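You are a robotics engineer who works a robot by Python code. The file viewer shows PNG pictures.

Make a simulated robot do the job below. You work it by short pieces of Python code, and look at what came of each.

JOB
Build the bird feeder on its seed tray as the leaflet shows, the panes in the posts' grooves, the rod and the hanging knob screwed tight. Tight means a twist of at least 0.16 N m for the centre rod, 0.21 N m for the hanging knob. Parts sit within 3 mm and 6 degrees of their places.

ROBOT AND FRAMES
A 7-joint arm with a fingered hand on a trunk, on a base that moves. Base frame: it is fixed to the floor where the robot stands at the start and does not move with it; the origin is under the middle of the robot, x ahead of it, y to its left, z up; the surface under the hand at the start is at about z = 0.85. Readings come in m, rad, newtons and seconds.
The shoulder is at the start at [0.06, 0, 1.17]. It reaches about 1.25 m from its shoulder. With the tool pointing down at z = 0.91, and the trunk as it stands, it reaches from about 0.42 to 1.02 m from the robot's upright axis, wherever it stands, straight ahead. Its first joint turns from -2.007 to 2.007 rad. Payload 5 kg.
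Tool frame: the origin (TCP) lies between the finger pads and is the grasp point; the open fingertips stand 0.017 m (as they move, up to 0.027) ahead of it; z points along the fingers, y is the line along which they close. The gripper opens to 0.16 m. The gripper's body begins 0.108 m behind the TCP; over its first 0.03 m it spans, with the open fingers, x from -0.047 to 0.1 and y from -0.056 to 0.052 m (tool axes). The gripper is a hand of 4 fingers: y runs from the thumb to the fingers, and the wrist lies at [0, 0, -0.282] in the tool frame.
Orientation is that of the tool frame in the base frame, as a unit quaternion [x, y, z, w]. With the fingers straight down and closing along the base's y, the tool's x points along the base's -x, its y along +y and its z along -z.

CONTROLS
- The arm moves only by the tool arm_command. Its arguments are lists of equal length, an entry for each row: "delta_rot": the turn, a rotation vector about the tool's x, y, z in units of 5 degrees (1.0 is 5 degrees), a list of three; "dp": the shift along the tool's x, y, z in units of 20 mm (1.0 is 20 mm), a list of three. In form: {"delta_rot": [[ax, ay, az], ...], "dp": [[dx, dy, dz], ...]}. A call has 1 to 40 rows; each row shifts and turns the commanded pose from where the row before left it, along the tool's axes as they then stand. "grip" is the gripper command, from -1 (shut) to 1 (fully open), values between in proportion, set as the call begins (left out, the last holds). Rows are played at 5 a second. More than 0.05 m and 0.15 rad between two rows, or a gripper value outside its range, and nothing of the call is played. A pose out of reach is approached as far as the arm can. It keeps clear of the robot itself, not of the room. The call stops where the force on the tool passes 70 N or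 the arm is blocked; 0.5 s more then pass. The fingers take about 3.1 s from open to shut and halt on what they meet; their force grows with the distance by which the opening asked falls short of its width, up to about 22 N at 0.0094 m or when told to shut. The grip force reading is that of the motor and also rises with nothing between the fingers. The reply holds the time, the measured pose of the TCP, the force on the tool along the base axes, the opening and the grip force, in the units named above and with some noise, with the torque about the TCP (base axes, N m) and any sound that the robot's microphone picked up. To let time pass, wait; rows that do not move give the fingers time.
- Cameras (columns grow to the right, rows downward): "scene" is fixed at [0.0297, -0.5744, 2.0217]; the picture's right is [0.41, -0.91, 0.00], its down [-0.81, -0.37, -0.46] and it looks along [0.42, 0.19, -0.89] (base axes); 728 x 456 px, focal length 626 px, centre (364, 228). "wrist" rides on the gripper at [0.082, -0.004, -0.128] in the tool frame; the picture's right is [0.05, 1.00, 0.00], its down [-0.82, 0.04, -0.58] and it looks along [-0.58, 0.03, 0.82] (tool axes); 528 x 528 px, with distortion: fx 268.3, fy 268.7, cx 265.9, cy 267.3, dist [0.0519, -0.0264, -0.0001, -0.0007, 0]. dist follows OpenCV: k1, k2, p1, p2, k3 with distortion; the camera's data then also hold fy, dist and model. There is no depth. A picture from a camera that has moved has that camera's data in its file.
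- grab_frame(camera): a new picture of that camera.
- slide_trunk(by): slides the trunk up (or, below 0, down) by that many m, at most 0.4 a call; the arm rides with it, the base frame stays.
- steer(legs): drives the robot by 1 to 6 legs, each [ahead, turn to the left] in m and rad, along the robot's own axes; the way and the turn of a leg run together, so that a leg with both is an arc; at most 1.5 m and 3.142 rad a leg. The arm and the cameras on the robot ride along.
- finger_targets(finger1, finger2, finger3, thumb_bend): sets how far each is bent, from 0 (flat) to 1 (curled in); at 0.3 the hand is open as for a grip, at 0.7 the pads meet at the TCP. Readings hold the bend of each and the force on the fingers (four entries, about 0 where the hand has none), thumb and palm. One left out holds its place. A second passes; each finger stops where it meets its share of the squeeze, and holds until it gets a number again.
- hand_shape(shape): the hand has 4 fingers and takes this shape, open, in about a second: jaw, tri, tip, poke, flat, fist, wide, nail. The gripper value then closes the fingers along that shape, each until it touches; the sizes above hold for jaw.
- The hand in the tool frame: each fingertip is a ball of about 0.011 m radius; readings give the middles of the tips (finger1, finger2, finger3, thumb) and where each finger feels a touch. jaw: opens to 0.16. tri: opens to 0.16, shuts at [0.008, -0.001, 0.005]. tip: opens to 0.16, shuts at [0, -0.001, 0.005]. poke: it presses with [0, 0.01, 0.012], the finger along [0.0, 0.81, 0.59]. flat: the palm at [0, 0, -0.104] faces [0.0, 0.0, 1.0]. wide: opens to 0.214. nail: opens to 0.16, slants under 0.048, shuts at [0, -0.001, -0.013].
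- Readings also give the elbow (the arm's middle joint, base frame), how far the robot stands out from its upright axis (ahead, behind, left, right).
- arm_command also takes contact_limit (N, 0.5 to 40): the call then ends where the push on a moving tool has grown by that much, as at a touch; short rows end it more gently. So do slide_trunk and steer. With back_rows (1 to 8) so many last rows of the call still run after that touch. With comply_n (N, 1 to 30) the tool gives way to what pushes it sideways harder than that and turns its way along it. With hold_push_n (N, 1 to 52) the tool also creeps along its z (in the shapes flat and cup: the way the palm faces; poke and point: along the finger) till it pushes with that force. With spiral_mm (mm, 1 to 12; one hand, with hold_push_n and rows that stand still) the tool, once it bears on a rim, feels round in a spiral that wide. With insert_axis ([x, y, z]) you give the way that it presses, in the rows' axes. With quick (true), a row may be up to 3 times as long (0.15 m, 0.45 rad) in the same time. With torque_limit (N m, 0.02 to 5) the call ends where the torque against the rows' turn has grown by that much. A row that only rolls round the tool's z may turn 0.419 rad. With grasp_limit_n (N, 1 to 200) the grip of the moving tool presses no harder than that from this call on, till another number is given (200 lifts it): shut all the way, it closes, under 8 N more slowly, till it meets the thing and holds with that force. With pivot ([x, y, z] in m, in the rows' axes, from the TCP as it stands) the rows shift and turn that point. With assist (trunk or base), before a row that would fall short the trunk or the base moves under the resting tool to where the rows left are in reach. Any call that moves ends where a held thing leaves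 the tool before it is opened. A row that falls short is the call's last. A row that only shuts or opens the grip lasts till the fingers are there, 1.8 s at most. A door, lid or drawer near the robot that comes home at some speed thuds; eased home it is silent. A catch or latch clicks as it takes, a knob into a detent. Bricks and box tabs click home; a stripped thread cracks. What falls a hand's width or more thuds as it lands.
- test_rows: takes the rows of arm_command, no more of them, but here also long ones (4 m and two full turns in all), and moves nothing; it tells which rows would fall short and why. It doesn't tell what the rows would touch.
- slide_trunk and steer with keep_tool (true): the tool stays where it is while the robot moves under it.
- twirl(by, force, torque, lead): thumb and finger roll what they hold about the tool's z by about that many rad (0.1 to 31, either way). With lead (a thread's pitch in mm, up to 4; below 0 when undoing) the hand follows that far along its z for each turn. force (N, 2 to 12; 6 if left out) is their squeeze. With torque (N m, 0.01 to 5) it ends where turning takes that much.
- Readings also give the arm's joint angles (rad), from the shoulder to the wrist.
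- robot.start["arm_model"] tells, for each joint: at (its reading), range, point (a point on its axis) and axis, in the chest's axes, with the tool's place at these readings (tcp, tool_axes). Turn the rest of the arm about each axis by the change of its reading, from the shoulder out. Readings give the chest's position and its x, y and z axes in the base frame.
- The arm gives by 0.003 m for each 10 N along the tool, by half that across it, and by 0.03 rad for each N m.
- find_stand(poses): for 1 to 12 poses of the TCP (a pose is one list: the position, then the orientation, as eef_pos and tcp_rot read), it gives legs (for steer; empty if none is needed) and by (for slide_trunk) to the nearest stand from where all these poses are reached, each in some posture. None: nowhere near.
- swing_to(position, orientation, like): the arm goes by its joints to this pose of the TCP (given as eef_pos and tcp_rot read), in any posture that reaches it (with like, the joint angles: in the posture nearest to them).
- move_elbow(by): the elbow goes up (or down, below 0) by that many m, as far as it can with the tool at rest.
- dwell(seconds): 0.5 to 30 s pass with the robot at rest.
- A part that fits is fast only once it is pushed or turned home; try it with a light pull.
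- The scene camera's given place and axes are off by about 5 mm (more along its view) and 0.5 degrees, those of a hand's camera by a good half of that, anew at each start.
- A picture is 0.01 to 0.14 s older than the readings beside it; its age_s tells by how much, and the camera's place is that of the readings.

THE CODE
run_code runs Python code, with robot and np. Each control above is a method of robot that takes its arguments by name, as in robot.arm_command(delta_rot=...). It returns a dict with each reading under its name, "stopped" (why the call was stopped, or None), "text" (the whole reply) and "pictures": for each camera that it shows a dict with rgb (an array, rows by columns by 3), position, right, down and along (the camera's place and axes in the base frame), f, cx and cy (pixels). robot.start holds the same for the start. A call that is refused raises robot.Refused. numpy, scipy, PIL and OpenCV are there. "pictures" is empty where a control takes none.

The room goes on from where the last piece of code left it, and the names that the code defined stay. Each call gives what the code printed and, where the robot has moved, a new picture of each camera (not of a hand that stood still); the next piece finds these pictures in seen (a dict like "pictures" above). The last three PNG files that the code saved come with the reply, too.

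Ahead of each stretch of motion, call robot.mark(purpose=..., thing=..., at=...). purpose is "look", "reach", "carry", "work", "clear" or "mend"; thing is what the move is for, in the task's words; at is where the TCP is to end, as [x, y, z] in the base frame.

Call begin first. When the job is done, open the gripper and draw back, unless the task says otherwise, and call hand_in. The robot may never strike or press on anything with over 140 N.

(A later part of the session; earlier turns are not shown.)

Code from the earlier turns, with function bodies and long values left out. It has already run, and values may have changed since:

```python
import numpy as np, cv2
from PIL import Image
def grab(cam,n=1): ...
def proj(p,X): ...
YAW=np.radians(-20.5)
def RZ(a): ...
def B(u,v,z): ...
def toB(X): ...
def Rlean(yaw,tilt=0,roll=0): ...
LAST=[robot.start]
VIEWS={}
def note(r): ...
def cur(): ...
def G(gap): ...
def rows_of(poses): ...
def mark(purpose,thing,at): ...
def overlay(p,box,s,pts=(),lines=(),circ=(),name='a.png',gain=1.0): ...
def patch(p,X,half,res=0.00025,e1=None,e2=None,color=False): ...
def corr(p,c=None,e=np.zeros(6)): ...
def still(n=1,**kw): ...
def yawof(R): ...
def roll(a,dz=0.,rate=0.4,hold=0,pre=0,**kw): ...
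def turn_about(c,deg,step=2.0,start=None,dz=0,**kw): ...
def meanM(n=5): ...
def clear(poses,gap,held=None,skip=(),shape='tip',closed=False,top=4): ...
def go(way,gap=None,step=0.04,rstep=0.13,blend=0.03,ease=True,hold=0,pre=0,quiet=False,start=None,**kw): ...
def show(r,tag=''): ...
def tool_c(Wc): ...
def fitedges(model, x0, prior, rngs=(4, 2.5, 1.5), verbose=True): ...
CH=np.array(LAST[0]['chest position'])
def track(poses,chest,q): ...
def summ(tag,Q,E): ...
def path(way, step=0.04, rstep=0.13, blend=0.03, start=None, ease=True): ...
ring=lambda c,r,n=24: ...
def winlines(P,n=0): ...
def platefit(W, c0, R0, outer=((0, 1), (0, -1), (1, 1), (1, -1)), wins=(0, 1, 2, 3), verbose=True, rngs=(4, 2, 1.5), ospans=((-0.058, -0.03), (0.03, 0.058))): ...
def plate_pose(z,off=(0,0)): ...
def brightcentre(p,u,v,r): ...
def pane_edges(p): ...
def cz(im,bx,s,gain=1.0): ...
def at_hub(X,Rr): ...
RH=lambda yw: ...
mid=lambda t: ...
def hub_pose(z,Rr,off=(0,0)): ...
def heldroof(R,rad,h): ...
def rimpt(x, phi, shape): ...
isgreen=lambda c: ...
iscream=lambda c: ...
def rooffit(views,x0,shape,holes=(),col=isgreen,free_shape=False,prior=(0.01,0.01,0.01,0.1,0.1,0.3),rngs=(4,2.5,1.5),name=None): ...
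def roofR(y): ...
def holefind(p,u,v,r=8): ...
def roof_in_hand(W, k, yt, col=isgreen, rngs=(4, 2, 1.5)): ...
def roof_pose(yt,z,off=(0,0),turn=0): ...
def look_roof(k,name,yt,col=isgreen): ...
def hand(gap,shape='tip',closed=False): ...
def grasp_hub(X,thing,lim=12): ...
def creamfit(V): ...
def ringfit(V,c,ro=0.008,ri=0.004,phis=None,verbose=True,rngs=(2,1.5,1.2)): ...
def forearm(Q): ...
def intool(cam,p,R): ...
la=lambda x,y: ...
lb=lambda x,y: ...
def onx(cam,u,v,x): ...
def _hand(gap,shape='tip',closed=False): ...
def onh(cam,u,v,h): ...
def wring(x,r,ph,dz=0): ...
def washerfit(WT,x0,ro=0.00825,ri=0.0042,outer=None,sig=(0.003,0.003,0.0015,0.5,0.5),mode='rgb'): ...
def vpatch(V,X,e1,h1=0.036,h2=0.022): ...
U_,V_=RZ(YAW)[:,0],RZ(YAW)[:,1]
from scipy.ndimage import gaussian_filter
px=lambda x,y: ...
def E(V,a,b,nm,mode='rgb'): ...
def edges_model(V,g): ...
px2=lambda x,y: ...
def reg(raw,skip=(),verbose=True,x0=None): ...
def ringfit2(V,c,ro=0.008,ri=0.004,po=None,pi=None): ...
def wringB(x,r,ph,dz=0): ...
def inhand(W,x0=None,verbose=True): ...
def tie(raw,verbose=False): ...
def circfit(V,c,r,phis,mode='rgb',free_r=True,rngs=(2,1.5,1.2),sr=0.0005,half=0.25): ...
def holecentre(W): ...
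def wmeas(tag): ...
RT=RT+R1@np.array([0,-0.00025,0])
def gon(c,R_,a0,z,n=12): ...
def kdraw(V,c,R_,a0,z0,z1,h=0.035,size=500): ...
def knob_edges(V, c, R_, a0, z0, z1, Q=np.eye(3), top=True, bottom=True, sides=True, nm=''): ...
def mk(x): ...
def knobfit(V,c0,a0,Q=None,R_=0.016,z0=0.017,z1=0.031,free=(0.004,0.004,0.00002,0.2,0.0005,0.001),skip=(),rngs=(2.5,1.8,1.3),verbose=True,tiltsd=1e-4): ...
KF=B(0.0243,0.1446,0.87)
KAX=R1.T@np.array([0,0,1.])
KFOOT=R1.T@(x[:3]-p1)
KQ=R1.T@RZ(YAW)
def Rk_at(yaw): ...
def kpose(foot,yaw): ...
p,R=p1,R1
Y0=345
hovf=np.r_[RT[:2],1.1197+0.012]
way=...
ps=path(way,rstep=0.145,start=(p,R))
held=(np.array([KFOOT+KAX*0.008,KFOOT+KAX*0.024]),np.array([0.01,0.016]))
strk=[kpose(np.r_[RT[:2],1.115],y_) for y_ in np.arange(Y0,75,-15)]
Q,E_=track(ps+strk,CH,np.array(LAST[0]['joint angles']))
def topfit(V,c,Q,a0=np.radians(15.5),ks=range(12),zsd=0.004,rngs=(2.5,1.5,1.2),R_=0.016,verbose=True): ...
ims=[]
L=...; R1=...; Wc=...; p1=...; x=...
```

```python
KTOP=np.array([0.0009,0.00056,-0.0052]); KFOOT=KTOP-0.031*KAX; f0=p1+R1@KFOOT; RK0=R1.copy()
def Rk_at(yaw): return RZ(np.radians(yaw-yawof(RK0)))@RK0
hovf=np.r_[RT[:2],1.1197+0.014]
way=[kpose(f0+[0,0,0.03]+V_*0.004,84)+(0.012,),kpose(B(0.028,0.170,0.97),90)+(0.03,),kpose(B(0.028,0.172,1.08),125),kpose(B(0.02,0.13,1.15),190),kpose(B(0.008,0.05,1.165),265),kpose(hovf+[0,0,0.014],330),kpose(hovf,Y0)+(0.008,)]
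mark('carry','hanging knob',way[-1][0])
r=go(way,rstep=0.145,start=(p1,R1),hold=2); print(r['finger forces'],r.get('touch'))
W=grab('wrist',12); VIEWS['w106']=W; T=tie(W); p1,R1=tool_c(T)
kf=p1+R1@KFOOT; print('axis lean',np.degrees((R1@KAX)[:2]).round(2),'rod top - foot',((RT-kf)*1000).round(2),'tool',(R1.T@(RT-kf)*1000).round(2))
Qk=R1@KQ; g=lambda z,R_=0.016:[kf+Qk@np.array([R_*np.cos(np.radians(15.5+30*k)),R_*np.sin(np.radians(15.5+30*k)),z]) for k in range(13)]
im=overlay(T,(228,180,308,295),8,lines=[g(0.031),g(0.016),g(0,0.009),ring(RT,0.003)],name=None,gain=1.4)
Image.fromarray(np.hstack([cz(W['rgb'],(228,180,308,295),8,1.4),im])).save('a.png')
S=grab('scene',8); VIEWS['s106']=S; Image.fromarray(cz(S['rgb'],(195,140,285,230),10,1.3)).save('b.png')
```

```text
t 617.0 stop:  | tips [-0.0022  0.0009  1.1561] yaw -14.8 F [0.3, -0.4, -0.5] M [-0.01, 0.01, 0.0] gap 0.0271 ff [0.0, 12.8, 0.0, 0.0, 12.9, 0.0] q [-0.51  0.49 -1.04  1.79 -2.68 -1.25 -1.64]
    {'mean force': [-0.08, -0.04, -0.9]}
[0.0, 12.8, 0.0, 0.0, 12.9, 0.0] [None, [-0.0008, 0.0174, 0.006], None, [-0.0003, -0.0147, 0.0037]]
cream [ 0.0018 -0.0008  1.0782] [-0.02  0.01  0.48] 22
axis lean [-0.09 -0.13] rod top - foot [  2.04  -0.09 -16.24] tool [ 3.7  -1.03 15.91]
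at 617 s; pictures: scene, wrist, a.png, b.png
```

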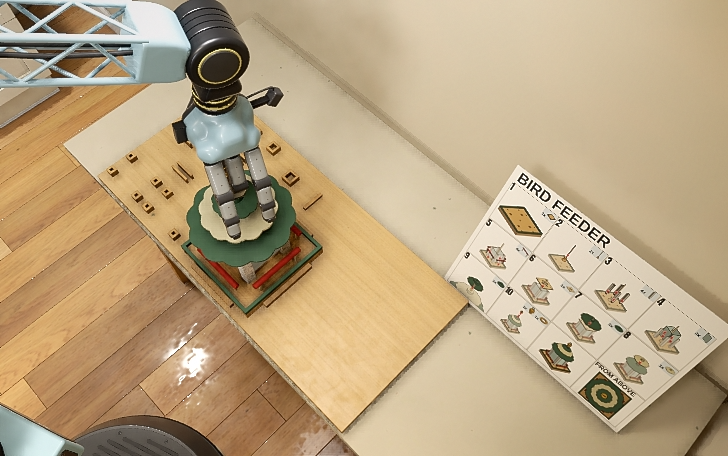

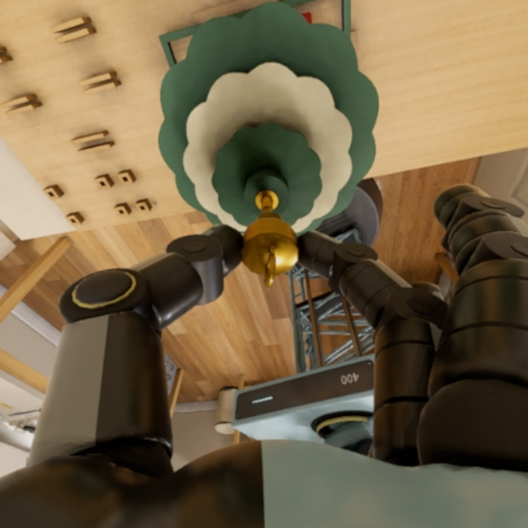

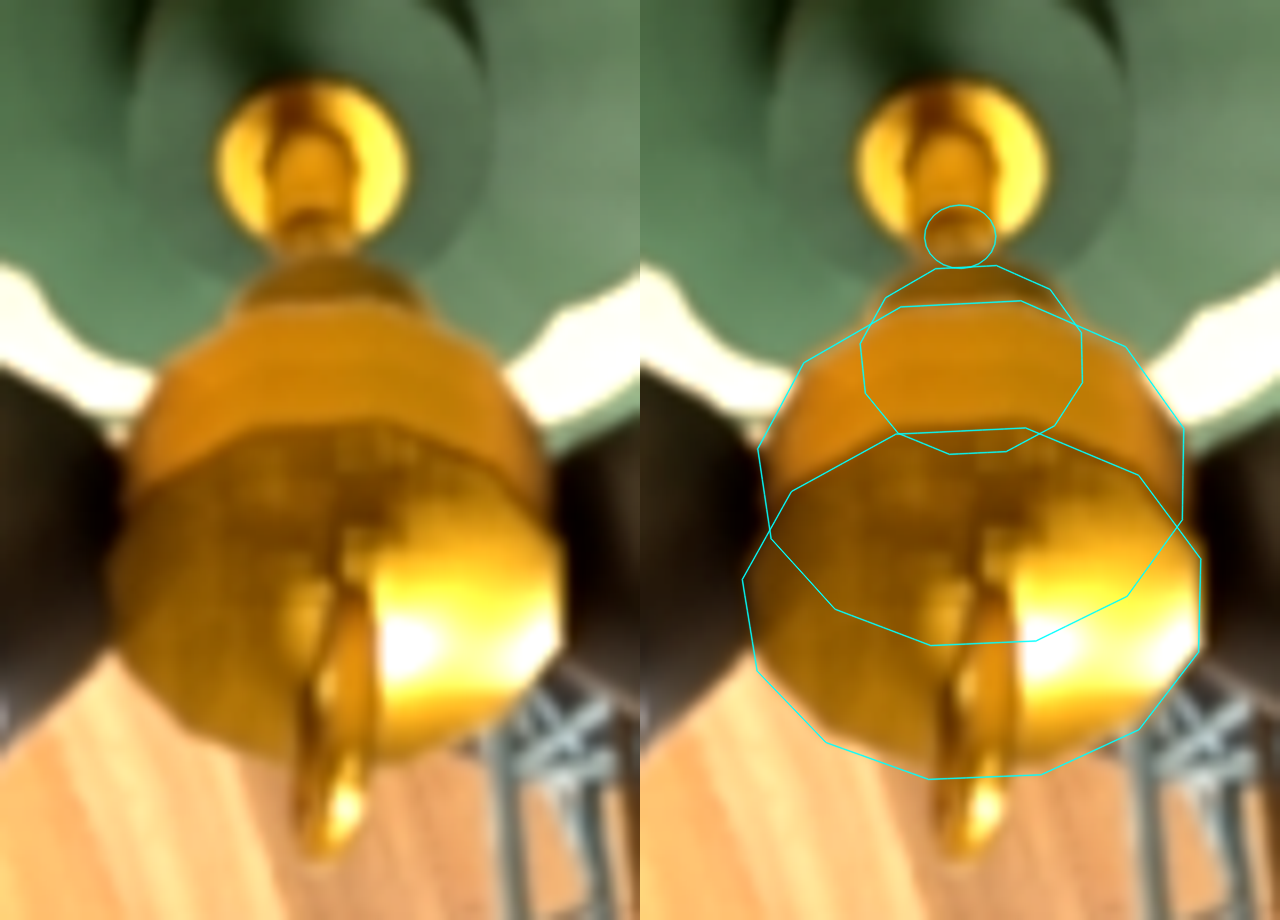

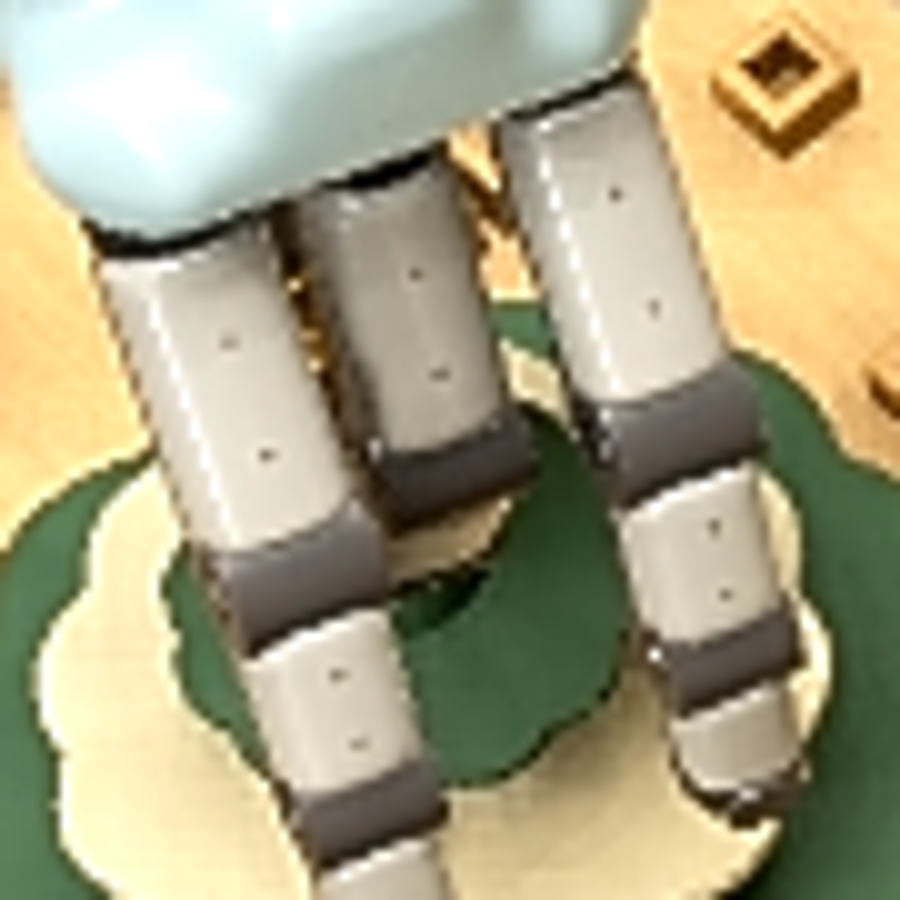

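```python
def knobhand(W,x0,verbose=True,zsd=0.003,rngs=(2,1.5,1.2)):
    Wc=corr(W); p1,R1=tool_c(Wc); WT=intool(Wc,p1,R1); a0=np.radians(15.5)
    X0=np.r_[x0,0.0152,0.0095]
    def mk(x):
        P=lambda k,z,R_=0.016:x[:3]+KQ@np.array([R_*np.cos(a0+np.pi*k/6),R_*np.sin(a0+np.pi*k/6),z]); out=[]
        for k in (0,1,2,3,4,6,7,9,10): out.append((WT,P(k,0)*.8+P(k+1,0)*.2,P(k,0)*.2+P(k+1,0)*.8,'rgb',0.3,'t%d'%k))
        for k in (0,1,2,3,4): out.append((WT,P(k,-x[3])*.8+P(k+1,-x[3])*.2,P(k,-x[3])*.2+P(k+1,-x[3])*.8,'rgb',0.3,'b%d'%k))
        for k in (1.2,2.2,3): out.append((WT,P(k,-0.031,x[4]),P(k+.8,-0.031,x[4]),'rgb',0.3,'f%d'%k))
        return out
    x,sd=fitedges(mk,X0,lambda x:(x-X0)/[0.004,0.004,zsd,0.001,0.001],rngs=rngs,verbose=verbose); print((x*1000).round(2),(sd*1000).round(2)); return x,WT,[[e[1],e[2]] for e in mk(x)]
x,WT,L=knobhand(W,KTOP+[0.0006,0.0003,0])
x2,_,_=knobhand(W,KTOP+[0.0006,0.0003,0],zsd=0.00001,verbose=False)
overlay(WT,(228,200,308,295),10,lines=L,name='a.png',gain=1.4)
c,r_=circfit(T,np.r_[RT[:2],1.1071],0.008,np.r_[-100:101:25],half=0.18); print('washer',toB(c),r_,toB(RT))
```

```text
edges [('t0', -0.8), ('t1', 0.5), ('t2', -0.0), ('t3', -0.0), ('t4', 0.3), ('t6', -0.0), ('t7', 0.1), ('t9', -0.3), ('t10', 0.3), ('b0', -0.2), ('b1', 0.2), ('b2', -0.0), ('b3', -0.0), ('b4', -0.3), ('f1', 0.0), ('f2', 0.2), ('f3', -0.4)]
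[ 0.61  0.46 -3.56 14.56  9.09] [0.45 0.11 0.72 0.33 0.23]
[ 1.62  0.45 -5.2  14.07  8.81] [0.12 0.1  0.01 0.28 0.2 ]
washer [0.0006 0.0007 1.1071] 0.008150528677045778 [ 0.0009 -0.0002  1.1197]
at 617 s; pictures: a.png
```

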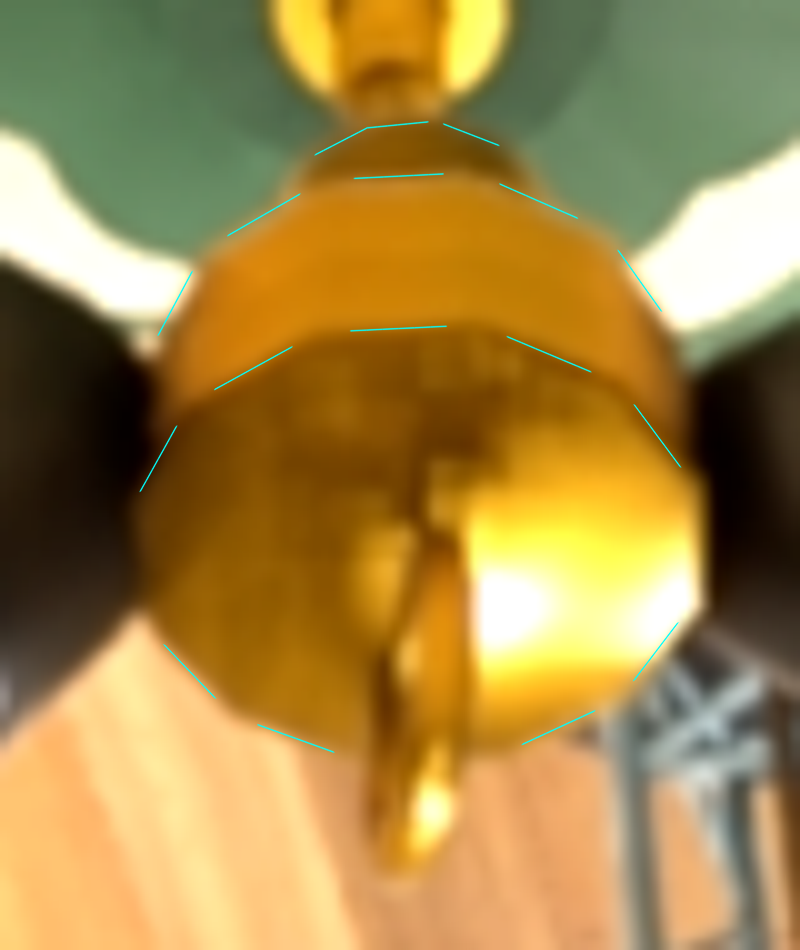

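```python
KTOP=np.array([0.0010,0.00045,-0.0042]); KFOOT=KTOP-0.031*KAX; RT2=RT+V_*0.0003
def kmeas(tag,n=10):
    W=grab('wrist',n); VIEWS[tag]=W; T=tie(W); p1,R1=tool_c(T); kf=p1+R1@KFOOT; dw=RT2-kf
    print('axis lean',np.degrees((R1@KAX)[:2]).round(2),'rod top - foot',(dw*1000).round(2))
    Qk=R1@KQ; g=lambda z,R_=0.016:[kf+Qk@np.array([R_*np.cos(np.radians(15.5+30*k)),R_*np.sin(np.radians(15.5+30*k)),z]) for k in range(13)]
    im=overlay(T,(228,180,308,295),7,lines=[g(0.031),g(0,0.009),ring(np.r_[RT2[:2],1.1071],0.008)],name=None,gain=1.4)
    Image.fromarray(np.hstack([cz(W['rgb'],(228,180,308,295),7,1.4),im])).save('a.png'); return W,T,p1,R1,dw
dw=RT2-(p1+R1@KFOOT); print(dw)
t=p1+dw+[0,0,0.003]; mark('carry','hanging knob',t)
r=go([(t+[0,0,0.005],R1,0.004),(t,R1,0.003)],blend=0.01,start=(p1,R1),hold=2)
W,T,p1,R1,dw=kmeas('w107')
```

```text
[ 0.0021  0.0001 -0.0152]
 t 618.7 stop:  | tips [-0.0003  0.0007  1.1433] yaw -14.9 F [-0.6, -0.1, -0.9] M [-0.01, 0.04, -0.02] gap 0.0271 ff [0.0, 12.9, 0.1, 0.0, 12.8, 0.0] q [-0.49  0.51 -1.02  1.8  -2.66 -1.23 -1.65]
    {'mean force': [-0.14, 0.19, -1.21]}
cream [ 0.0017 -0.0005  1.0784] [-0.01  0.02  0.55] 20
axis lean [-0.14 -0.17] rod top - foot [ 0.34  1.16 -2.21]
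at 619 s; pictures: scene, wrist, a.png
```

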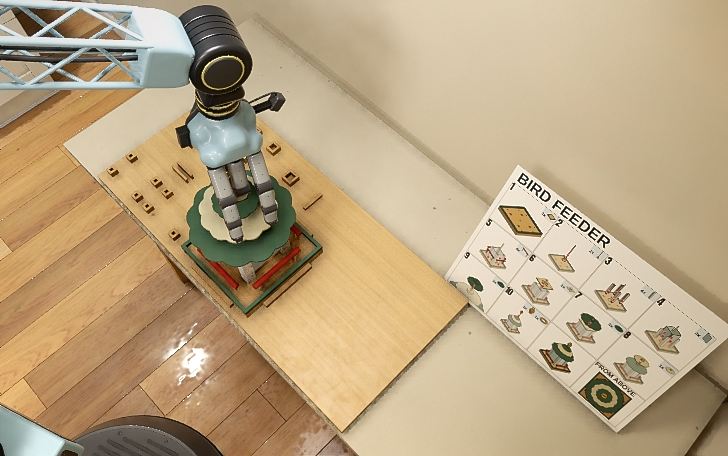

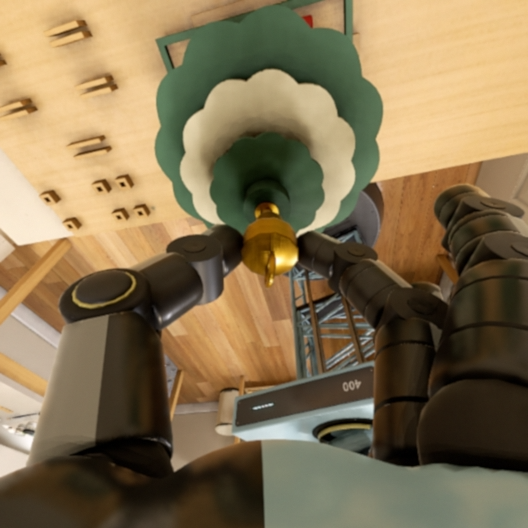

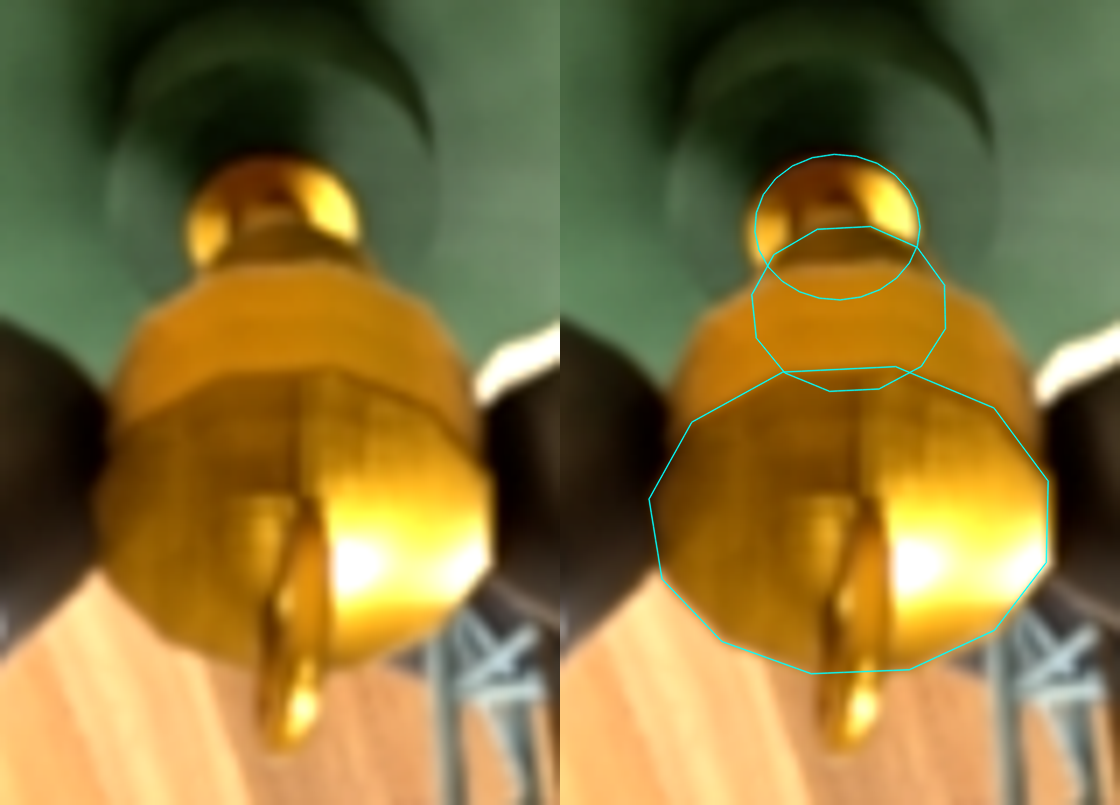

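```python
KTOP[1]+=0.0002; KFOOT=KTOP-0.031*KAX; dw=RT2-(p1+R1@KFOOT); d=np.r_[dw[:2],0]
poses=[(p1,R1)]+[(p1+d*a+[0,0,-z],R1) for a,z in [(0.6,0.0002),(1,0.0005),(1,0.001),(1,0.002),(1,0.003)]+[(1,z) for z in np.arange(0.0042,0.0145,0.0012)]]
mark('carry','hanging knob',poses[-1][0])
r=note(robot.arm_command(**rows_of(poses),contact_limit=2.5)); show(r); print(r.get('touch'))
W,T,p1,R1,dw=kmeas('w108')
```

```text
t 621.5 stop: stopped in row 11: the force on the tool changed by as much as was ask | tips [0.0004 0.0032 1.1348] yaw -15.0 F [0.2, -1.0, -2.8] M [-0.06, 0.02, -0.02] gap 0.0267 ff [0.1, 12.7, 0.1, 0.0, 12.3, 0.0] q [-0.49  0.52 -1.02  1.81 -2.66 -1.22 -1.65]
[None, [-0.0005, 0.0172, 0.0059], None, [0.0006, -0.0142, 0.004]]
cream [0.0021 0.0002 1.0782] [-0.01  0.02  0.61] 15
axis lean [-0.1  -0.11] rod top - foot [-0.34 -0.21  6.17]
at 621 s; pictures: scene, wrist, a.png
```

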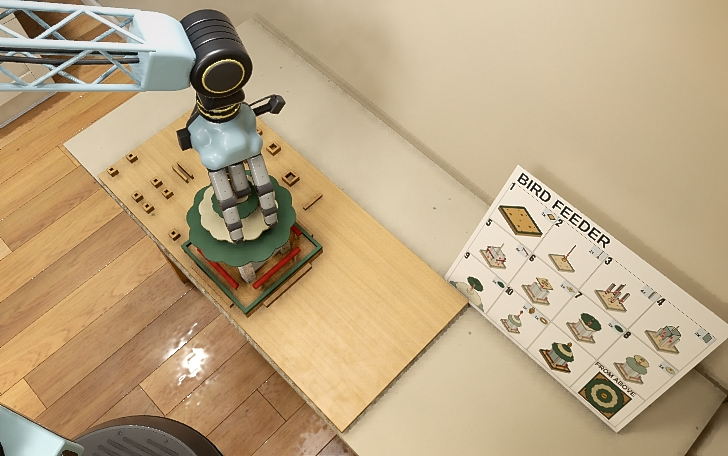

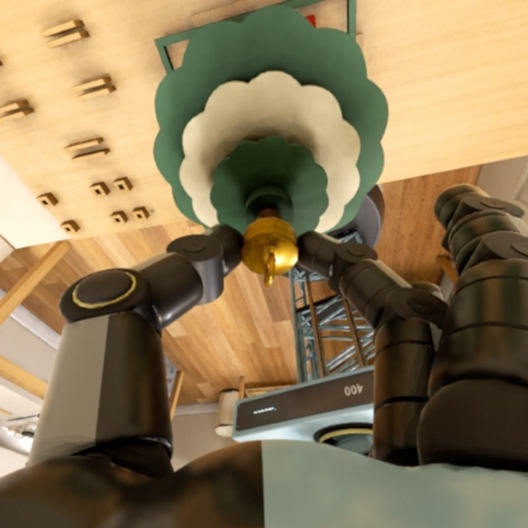

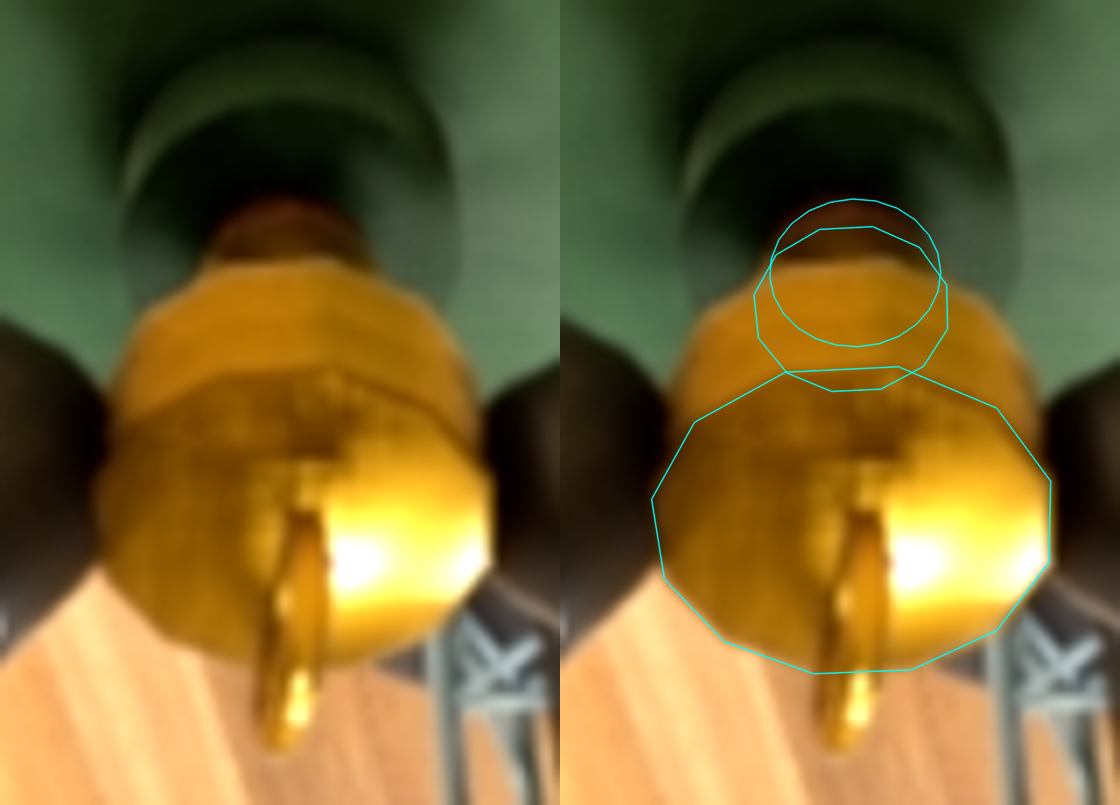

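```python
c=p1+R1@KFOOT; mark('work','hanging knob',p1)
r=turn_about(c,-255,step=8.0,start=(p1,R1),hold_push_n=1.5,torque_limit=0.15); show(r); print(r.get('touch'))
W,T,p1,R1,dw=kmeas('w109')
```

```text
t 628.3 stop:  | tips [-0.0012 -0.0016  1.1341] yaw 90.2 F [-0.2, 0.1, 0.8] M [0.01, 0.03, 0.02] gap 0.0259 ff [0.0, 12.8, 0.0, 0.1, 13.4, 0.1] q [-0.76  1.24 -1.82  1.88 -2.05 -1.6   2.3 ]
[None, [-0.0007, 0.0161, 0.0068], None, [-0.0001, -0.0142, 0.004]]
cream [0.0013 0.0001 1.0781] [-0.01  0.01  0.44] 13
axis lean [0.05 0.23] rod top - foot [-0.22 -0.26  6.68]
at 628 s; pictures: scene, wrist, a.png
```

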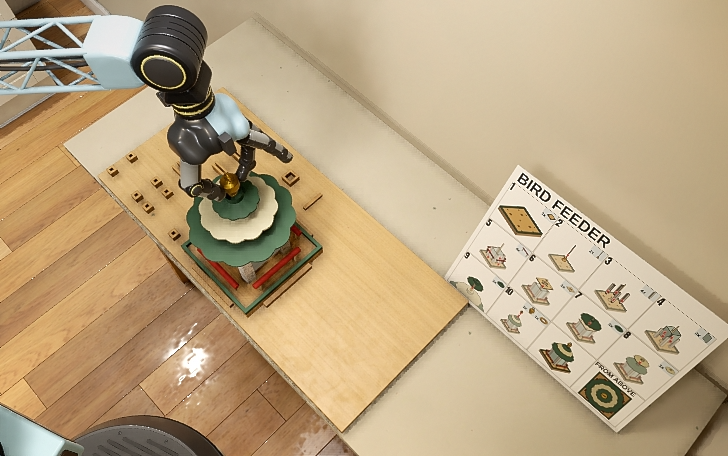

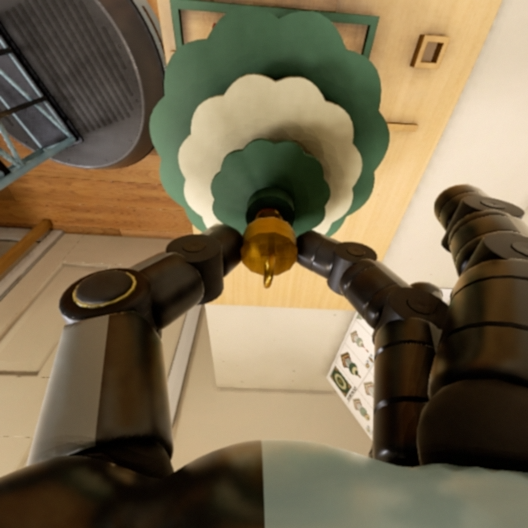

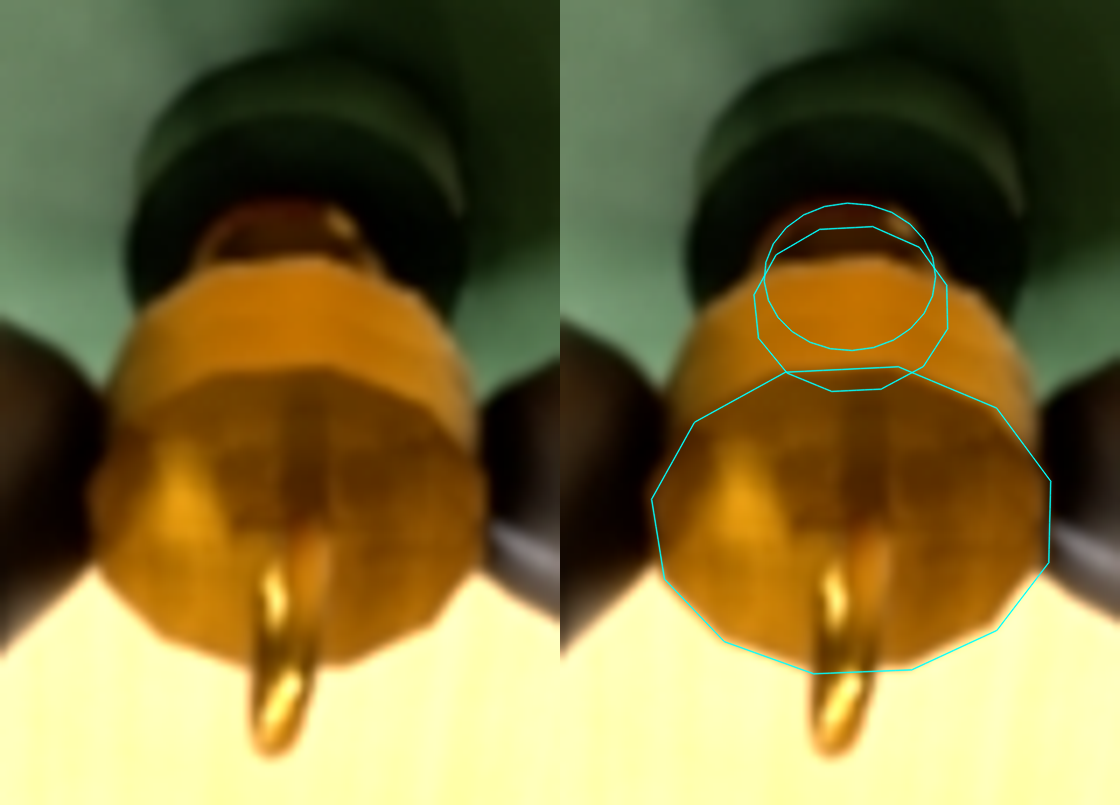

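```python
kf=p1+R1@KFOOT; AXX=(RT2[:2]*0.6+kf[:2]*0.4); Rv=Rlean(yawof(R1)); t=np.r_[AXX,kf[2]+0.0235+0.0048]
mark('work','hanging knob',t)
def rollrows(a,dz=0.,rate=0.41):
    n=int(np.ceil(abs(a)/rate)); w=np.r_[0.5,np.ones(n-1),0.5]; w=w/w.sum()
    return [[0,0,float(a*x/np.radians(5))] for x in w],[[0,0,float(dz*x/0.02)] for x in w]
rw=rows_of(path([(t,Rv)],start=(p1,R1),step=0.004,rstep=0.07)); dr,dp=rollrows(-np.radians(276.5))
r=still(1,grip=G(0.045)); print(r['finger_gap'],r['finger forces'])
r=note(robot.arm_command(delta_rot=rw['delta_rot']+dr,dp=rw['dp']+dp)); show(r); print(r["joints allow a turn about the tool's z of"])
def smeas(tag,n=6,draw=True):
    W=grab('wrist',n); VIEWS[tag]=W; T=tie(W); p1,R1=tool_c(T); c=p1+R1@np.array([0,0,0.005])
    print('axis - pinch (mm)',((RT2-c)[:2]*1000).round(2),'pinch z %.4f'%c[2],'lean',np.degrees(R1[:2,2]).round(2))
    if draw: Image.fromarray(cz(W['rgb'],(208,180,328,295),7,1.4)).save('a.png')
    return W,T,p1,R1
W,T,p1,R1=smeas('w110')
```

```text
0.0449 [0.0, 0.0, 0.0, 0.0, 0.0, 0.1]
 t 634.4 stop:  | tips [-0.0003  0.002   1.1362] yaw 6.5 F [1.1, 0.0, 0.1] M [0.02, 0.04, 0.04] gap 0.0449 ff [0.1, 0.1, 0.0, 0.0, 0.0, 0.0] q [-0.54  0.43 -1.    1.88 -2.72 -1.06 -1.97]
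[5.585, -1.047]
cream [0.0006 0.     1.0801] [-0.02  0.01  0.49] 24
axis - pinch (mm) [ 0.12 -0.52] pinch z 1.1352 lean [-0.17  0.29]
at 634 s; pictures: scene, wrist, a.png
```

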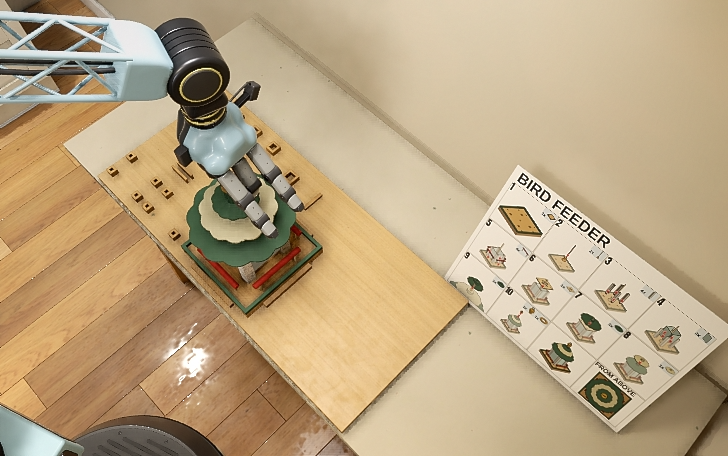

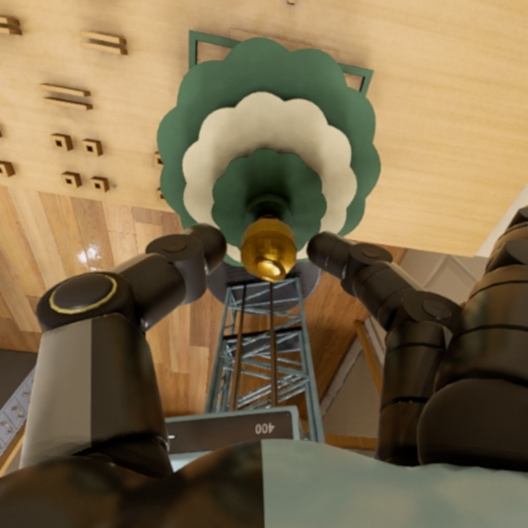

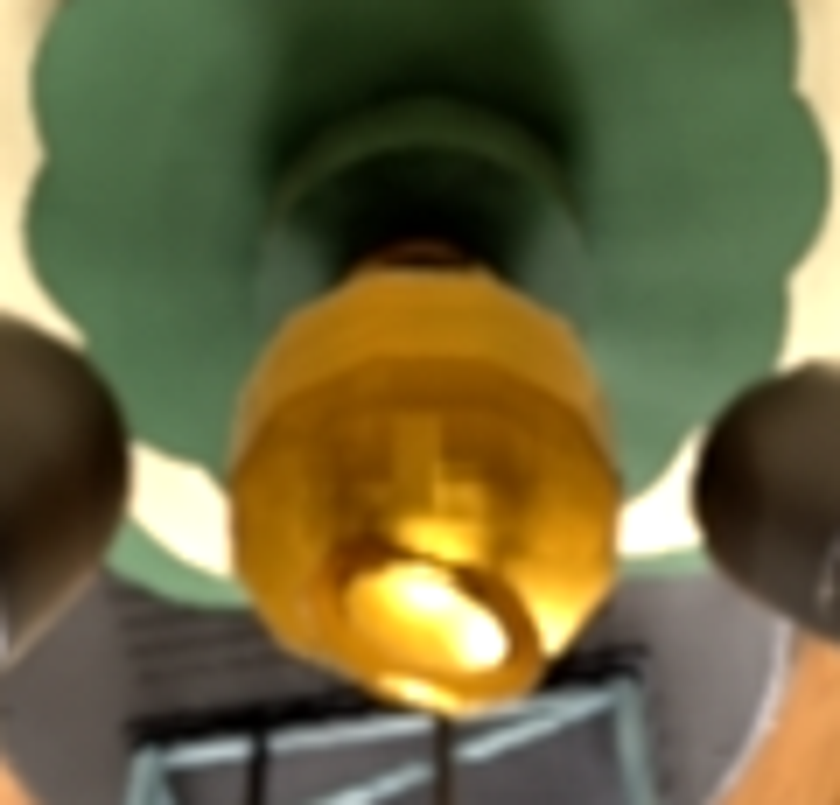

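```python
def kheight(T,p1,R1,z0):
    # knob's top on the rod axis: fit height only, flats facing the pinch
    Qk=RZ(np.arctan2(R1[1,0],R1[0,0])); x0=np.array([z0,0.])
    def mk(x):
        P=lambda k,z:np.r_[RT2[:2]+x[1]*R1[:2,1],x[0]+z]+Qk@np.array([0.016*np.cos(np.radians(15+30*k)),0.016*np.sin(np.radians(15+30*k)),0])
        return [(T,P(k,z)*.8+P(k+1,z)*.2,P(k,z)*.2+P(k+1,z)*.8,'rgb',0.3,'') for z in (0,-0.0145) for k in (-2,-1,0)]
    x,sd=fitedges(mk,x0,lambda x:(x-x0)/0.004,rngs=(2.5,1.5,1.2),verbose=False); print('knob top z %.4f  foot-washer %.1f mm'%(x[0],(x[0]-0.031-1.1071)*1000)); return x[0]
KZ=kheight(T,p1,R1,1.144)
def stroke(a=5.236,dz=0.0009,lim=0.12,rate=0.4,force=9):
    mark('work','hanging knob',cur()[0]-[0,0,dz])
    r=roll(a,dz=dz,rate=rate,pre=1,grip=-1,grasp_limit_n=force,torque_limit=lim); show(r); return r
def rewind(a=5.236):
    r=roll(-a,pre=1,rate=0.41,grip=G(0.043)); print('back: F',r['force'],'ff',r['finger forces'],'q7',r['joint angles'][6]); return r
for i in range(2):
    r=stroke()
    if r['stopped']: break
    rewind(); W,T,p1,R1=smeas('w11%d'%(i+1)); KZ=kheight(T,p1,R1,KZ-0.0009)
```

```text
knob top z 1.1428  foot-washer 4.7 mm
 t 639.2 stop:  | tips [-0.0001  0.0018  1.1324] yaw 66.3 F [-0.6, -1.1, 0.2] M [-0.04, -0.01, 0.0] gap 0.0283 ff [0.0, 8.1, 0.0, 0.1, 8.2, 0.1] q [-0.69  1.28 -1.86  1.89 -1.94 -1.74  2.64]
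back: F [0.0, -0.2, 0.7] ff [0.0, 0.0, 0.0, 0.0, 0.0, 0.0] q7 -2.021
cream [0.0012 0.0005 1.0789] [-0.01  0.01  0.43] 22
axis - pinch (mm) [-0.03 -0.27] pinch z 1.1343 lean [-0.24  0.24]
knob top z 1.1413  foot-washer 3.2 mm
 t 649.0 stop:  | tips [0.0009 0.0008 1.1322] yaw 66.5 F [-1.9, -0.6, 0.1] M [-0.02, -0.02, 0.05] gap 0.029 ff [0.0, 7.6, 0.1, 0.0, 8.6, 0.0] q [-0.7   1.26 -1.84  1.88 -1.95 -1.72  2.64]
back: F [0.0, -0.3, 0.5] ff [0.0, 0.0, 0.0, 0.0, 0.1, 0.0] q7 -2.004
cream [ 0.001  -0.0002  1.0789] [-0.01  0.01  0.48] 22
axis - pinch (mm) [-0.61 -0.13] pinch z 1.1329 lean [-0.15  0.22]
knob top z 1.1404  foot-washer 2.3 mm
at 654 s; pictures: scene, wrist, a.png
```

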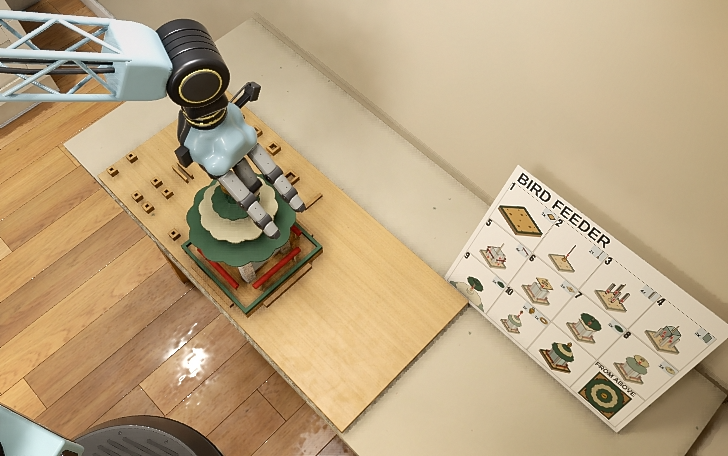

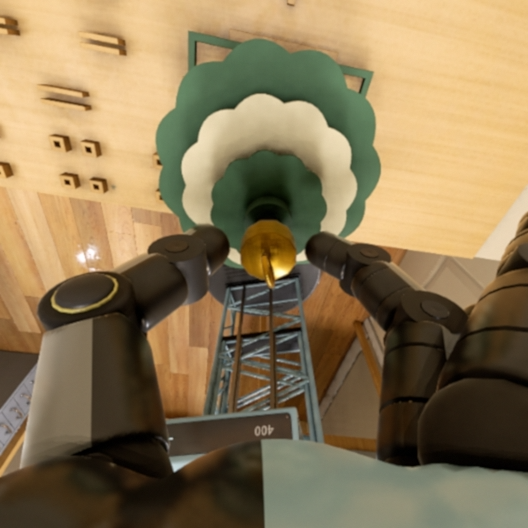

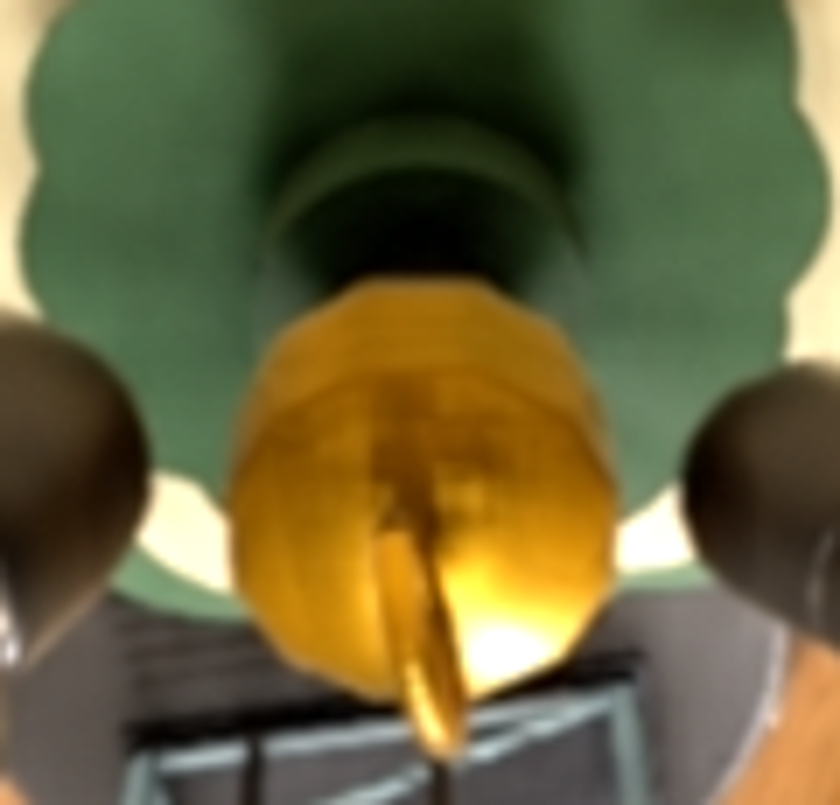

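```python
for i in range(3):
    r=stroke(dz=0.001,lim=0.11,rate=0.35 if i==0 else 0.25)
    if r['stopped'] or r['moment'][2]>0.1: break
    rewind(); W,T,p1,R1=smeas('w11%d'%(i+3)); KZ=kheight(T,p1,R1,KZ-0.001)
    if np.linalg.norm((RT2-p1)[:2])>0.0012: break
print(r['stopped'])
```

```text
t 658.4 stop:  | tips [-0.0004  0.0008  1.1305] yaw 66.2 F [0.2, -1.1, 2.9] M [-0.01, -0.01, 0.01] gap 0.0271 ff [0.0, 8.9, 0.1, 0.0, 8.2, 0.0] q [-0.68  1.31 -1.87  1.89 -1.92 -1.76  2.63]
back: F [-0.2, -0.4, 0.5] ff [0.0, 0.1, 0.0, 0.0, 0.0, 0.0] q7 -2.025
cream [0.0016 0.001  1.079 ] [-0.01  0.01  0.52] 23
axis - pinch (mm) [ 0.74 -0.48] pinch z 1.1305 lean [0.04 0.26]
knob top z 1.1393  foot-washer 1.2 mm
 t 669.2 stop:  | tips [0.0004 0.0014 1.1304] yaw 66.5 F [-1.5, -0.9, -0.1] M [-0.03, -0.01, 0.08] gap 0.0266 ff [0.0, 8.0, 0.0, 0.1, 8.4, 0.0] q [-0.7   1.26 -1.84  1.89 -1.95 -1.72  2.64]
back: F [0.6, -0.6, 0.0] ff [0.0, 0.1, 0.0, 0.0, 0.0, 0.0] q7 -2.007
cream [ 0.0005 -0.0003  1.0787] [-0.01  0.    0.38] 22
axis - pinch (mm) [-0.34  0.04] pinch z 1.1317 lean [-0.15  0.32]
knob top z 1.1380  foot-washer -0.1 mm
 t 680.4 stop: stopped in row 23: the torque grew by the amount asked; the commanded  | tips [-0.0013  0.0002  1.1294] yaw 66.7 F [-0.9, -0.7, -0.8] M [0.02, -0.02, 0.13] gap 0.0265 ff [0.0, 9.1, 0.0, 0.0, 9.7, 0.0] q [-0.7   1.25 -1.83  1.89 -1.96 -1.71  2.64]
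stopped in row 23: the torque grew by the amount asked; the commanded pose is now the measured one
at 680 s; pictures: scene, wrist, a.png
```

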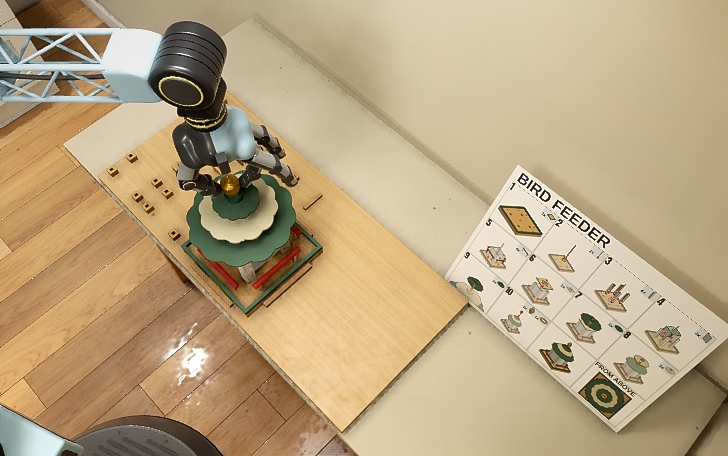

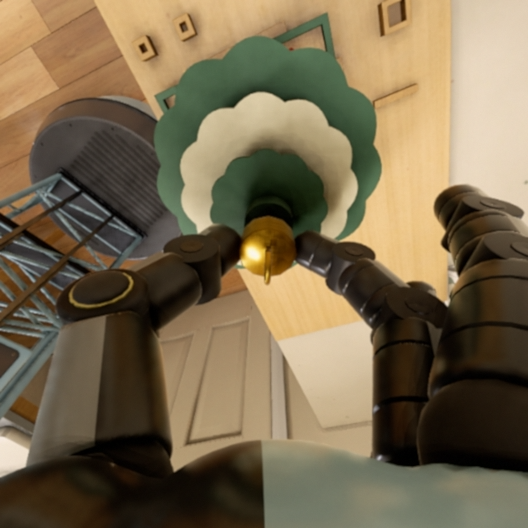

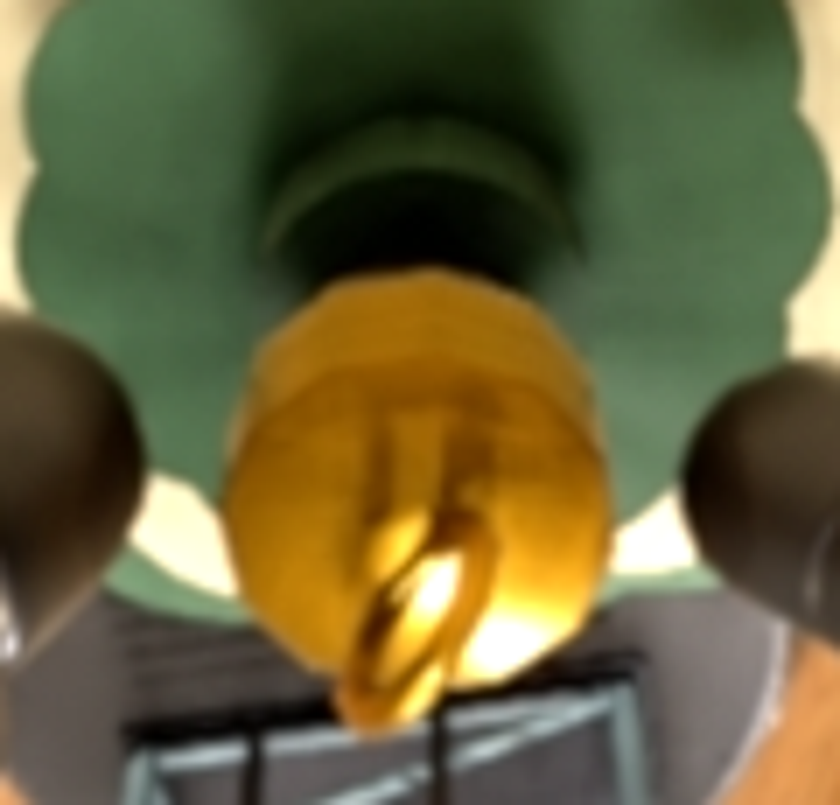

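```python
print(r["joints allow a turn about the tool's z of"])
mark('work','hanging knob',cur()[0])
r=still(2,grip=-1,grasp_limit_n=20); show(r); print(r.get('touch'))
W=grab('wrist',8); VIEWS['w120']=W; T=tie(W); p1,R1=tool_c(T)
Mz,M,F=meanM(3); print(Mz,M,F)
r=roll(np.radians(14),rate=np.radians(1.5),torque_limit=float(np.clip(0.27-M[2],0.05,0.25))); show(r); print(r.get('touch'))
Mz,M,F=meanM(3); print(Mz,M,F)
W2=grab('wrist',8); VIEWS['w121']=W2; tie(W2)
Image.fromarray(np.hstack([cz(W['rgb'],(218,185,318,295),7,1.3),cz(W2['rgb'],(218,185,318,295),7,1.3)])).save('a.png')
```

```text
[0.349, -6.283]
 t 681.2 stop:  | tips [-0.0014  0.0002  1.1293] yaw 66.7 F [-0.3, -0.2, 0.1] M [0.0, -0.01, 0.06] gap 0.0253 ff [0.1, 18.1, 0.0, 0.0, 19.1, 0.0] q [-0.7   1.25 -1.83  1.89 -1.96 -1.71  2.64]
    {'mean force': [-0.83, -0.84, -0.2]}
[None, [0.0002, 0.016, 0.0064], None, [0.0016, -0.016, 0.0043]]
cream [0.001  0.0007 1.0778] [-0.01 -0.01  0.41] 19
[0.1  0.08 0.11] [-0.0267 -0.0233  0.0967] [-1.5    -0.9667  0.2   ]
 t 685.3 stop:  | tips [-0.0009  0.0006  1.1301] yaw 53.0 F [-0.6, -0.3, 0.1] M [-0.01, -0.07, 0.22] gap 0.0253 ff [0.0, 18.1, 0.0, 0.1, 19.2, 0.0] q [-0.7   1.28 -1.85  1.9  -1.94 -1.73  2.87]
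[None, [0.0013, 0.0157, 0.0056], None, [0.0001, -0.016, 0.004]]
[0.21 0.2  0.21] [0.     0.0067 0.2067] [-1.2667 -0.8667  0.2   ]
cream [0.0016 0.0007 1.0785] [-0.01 -0.    0.36] 21
at 686 s; pictures: scene, wrist, a.png
```

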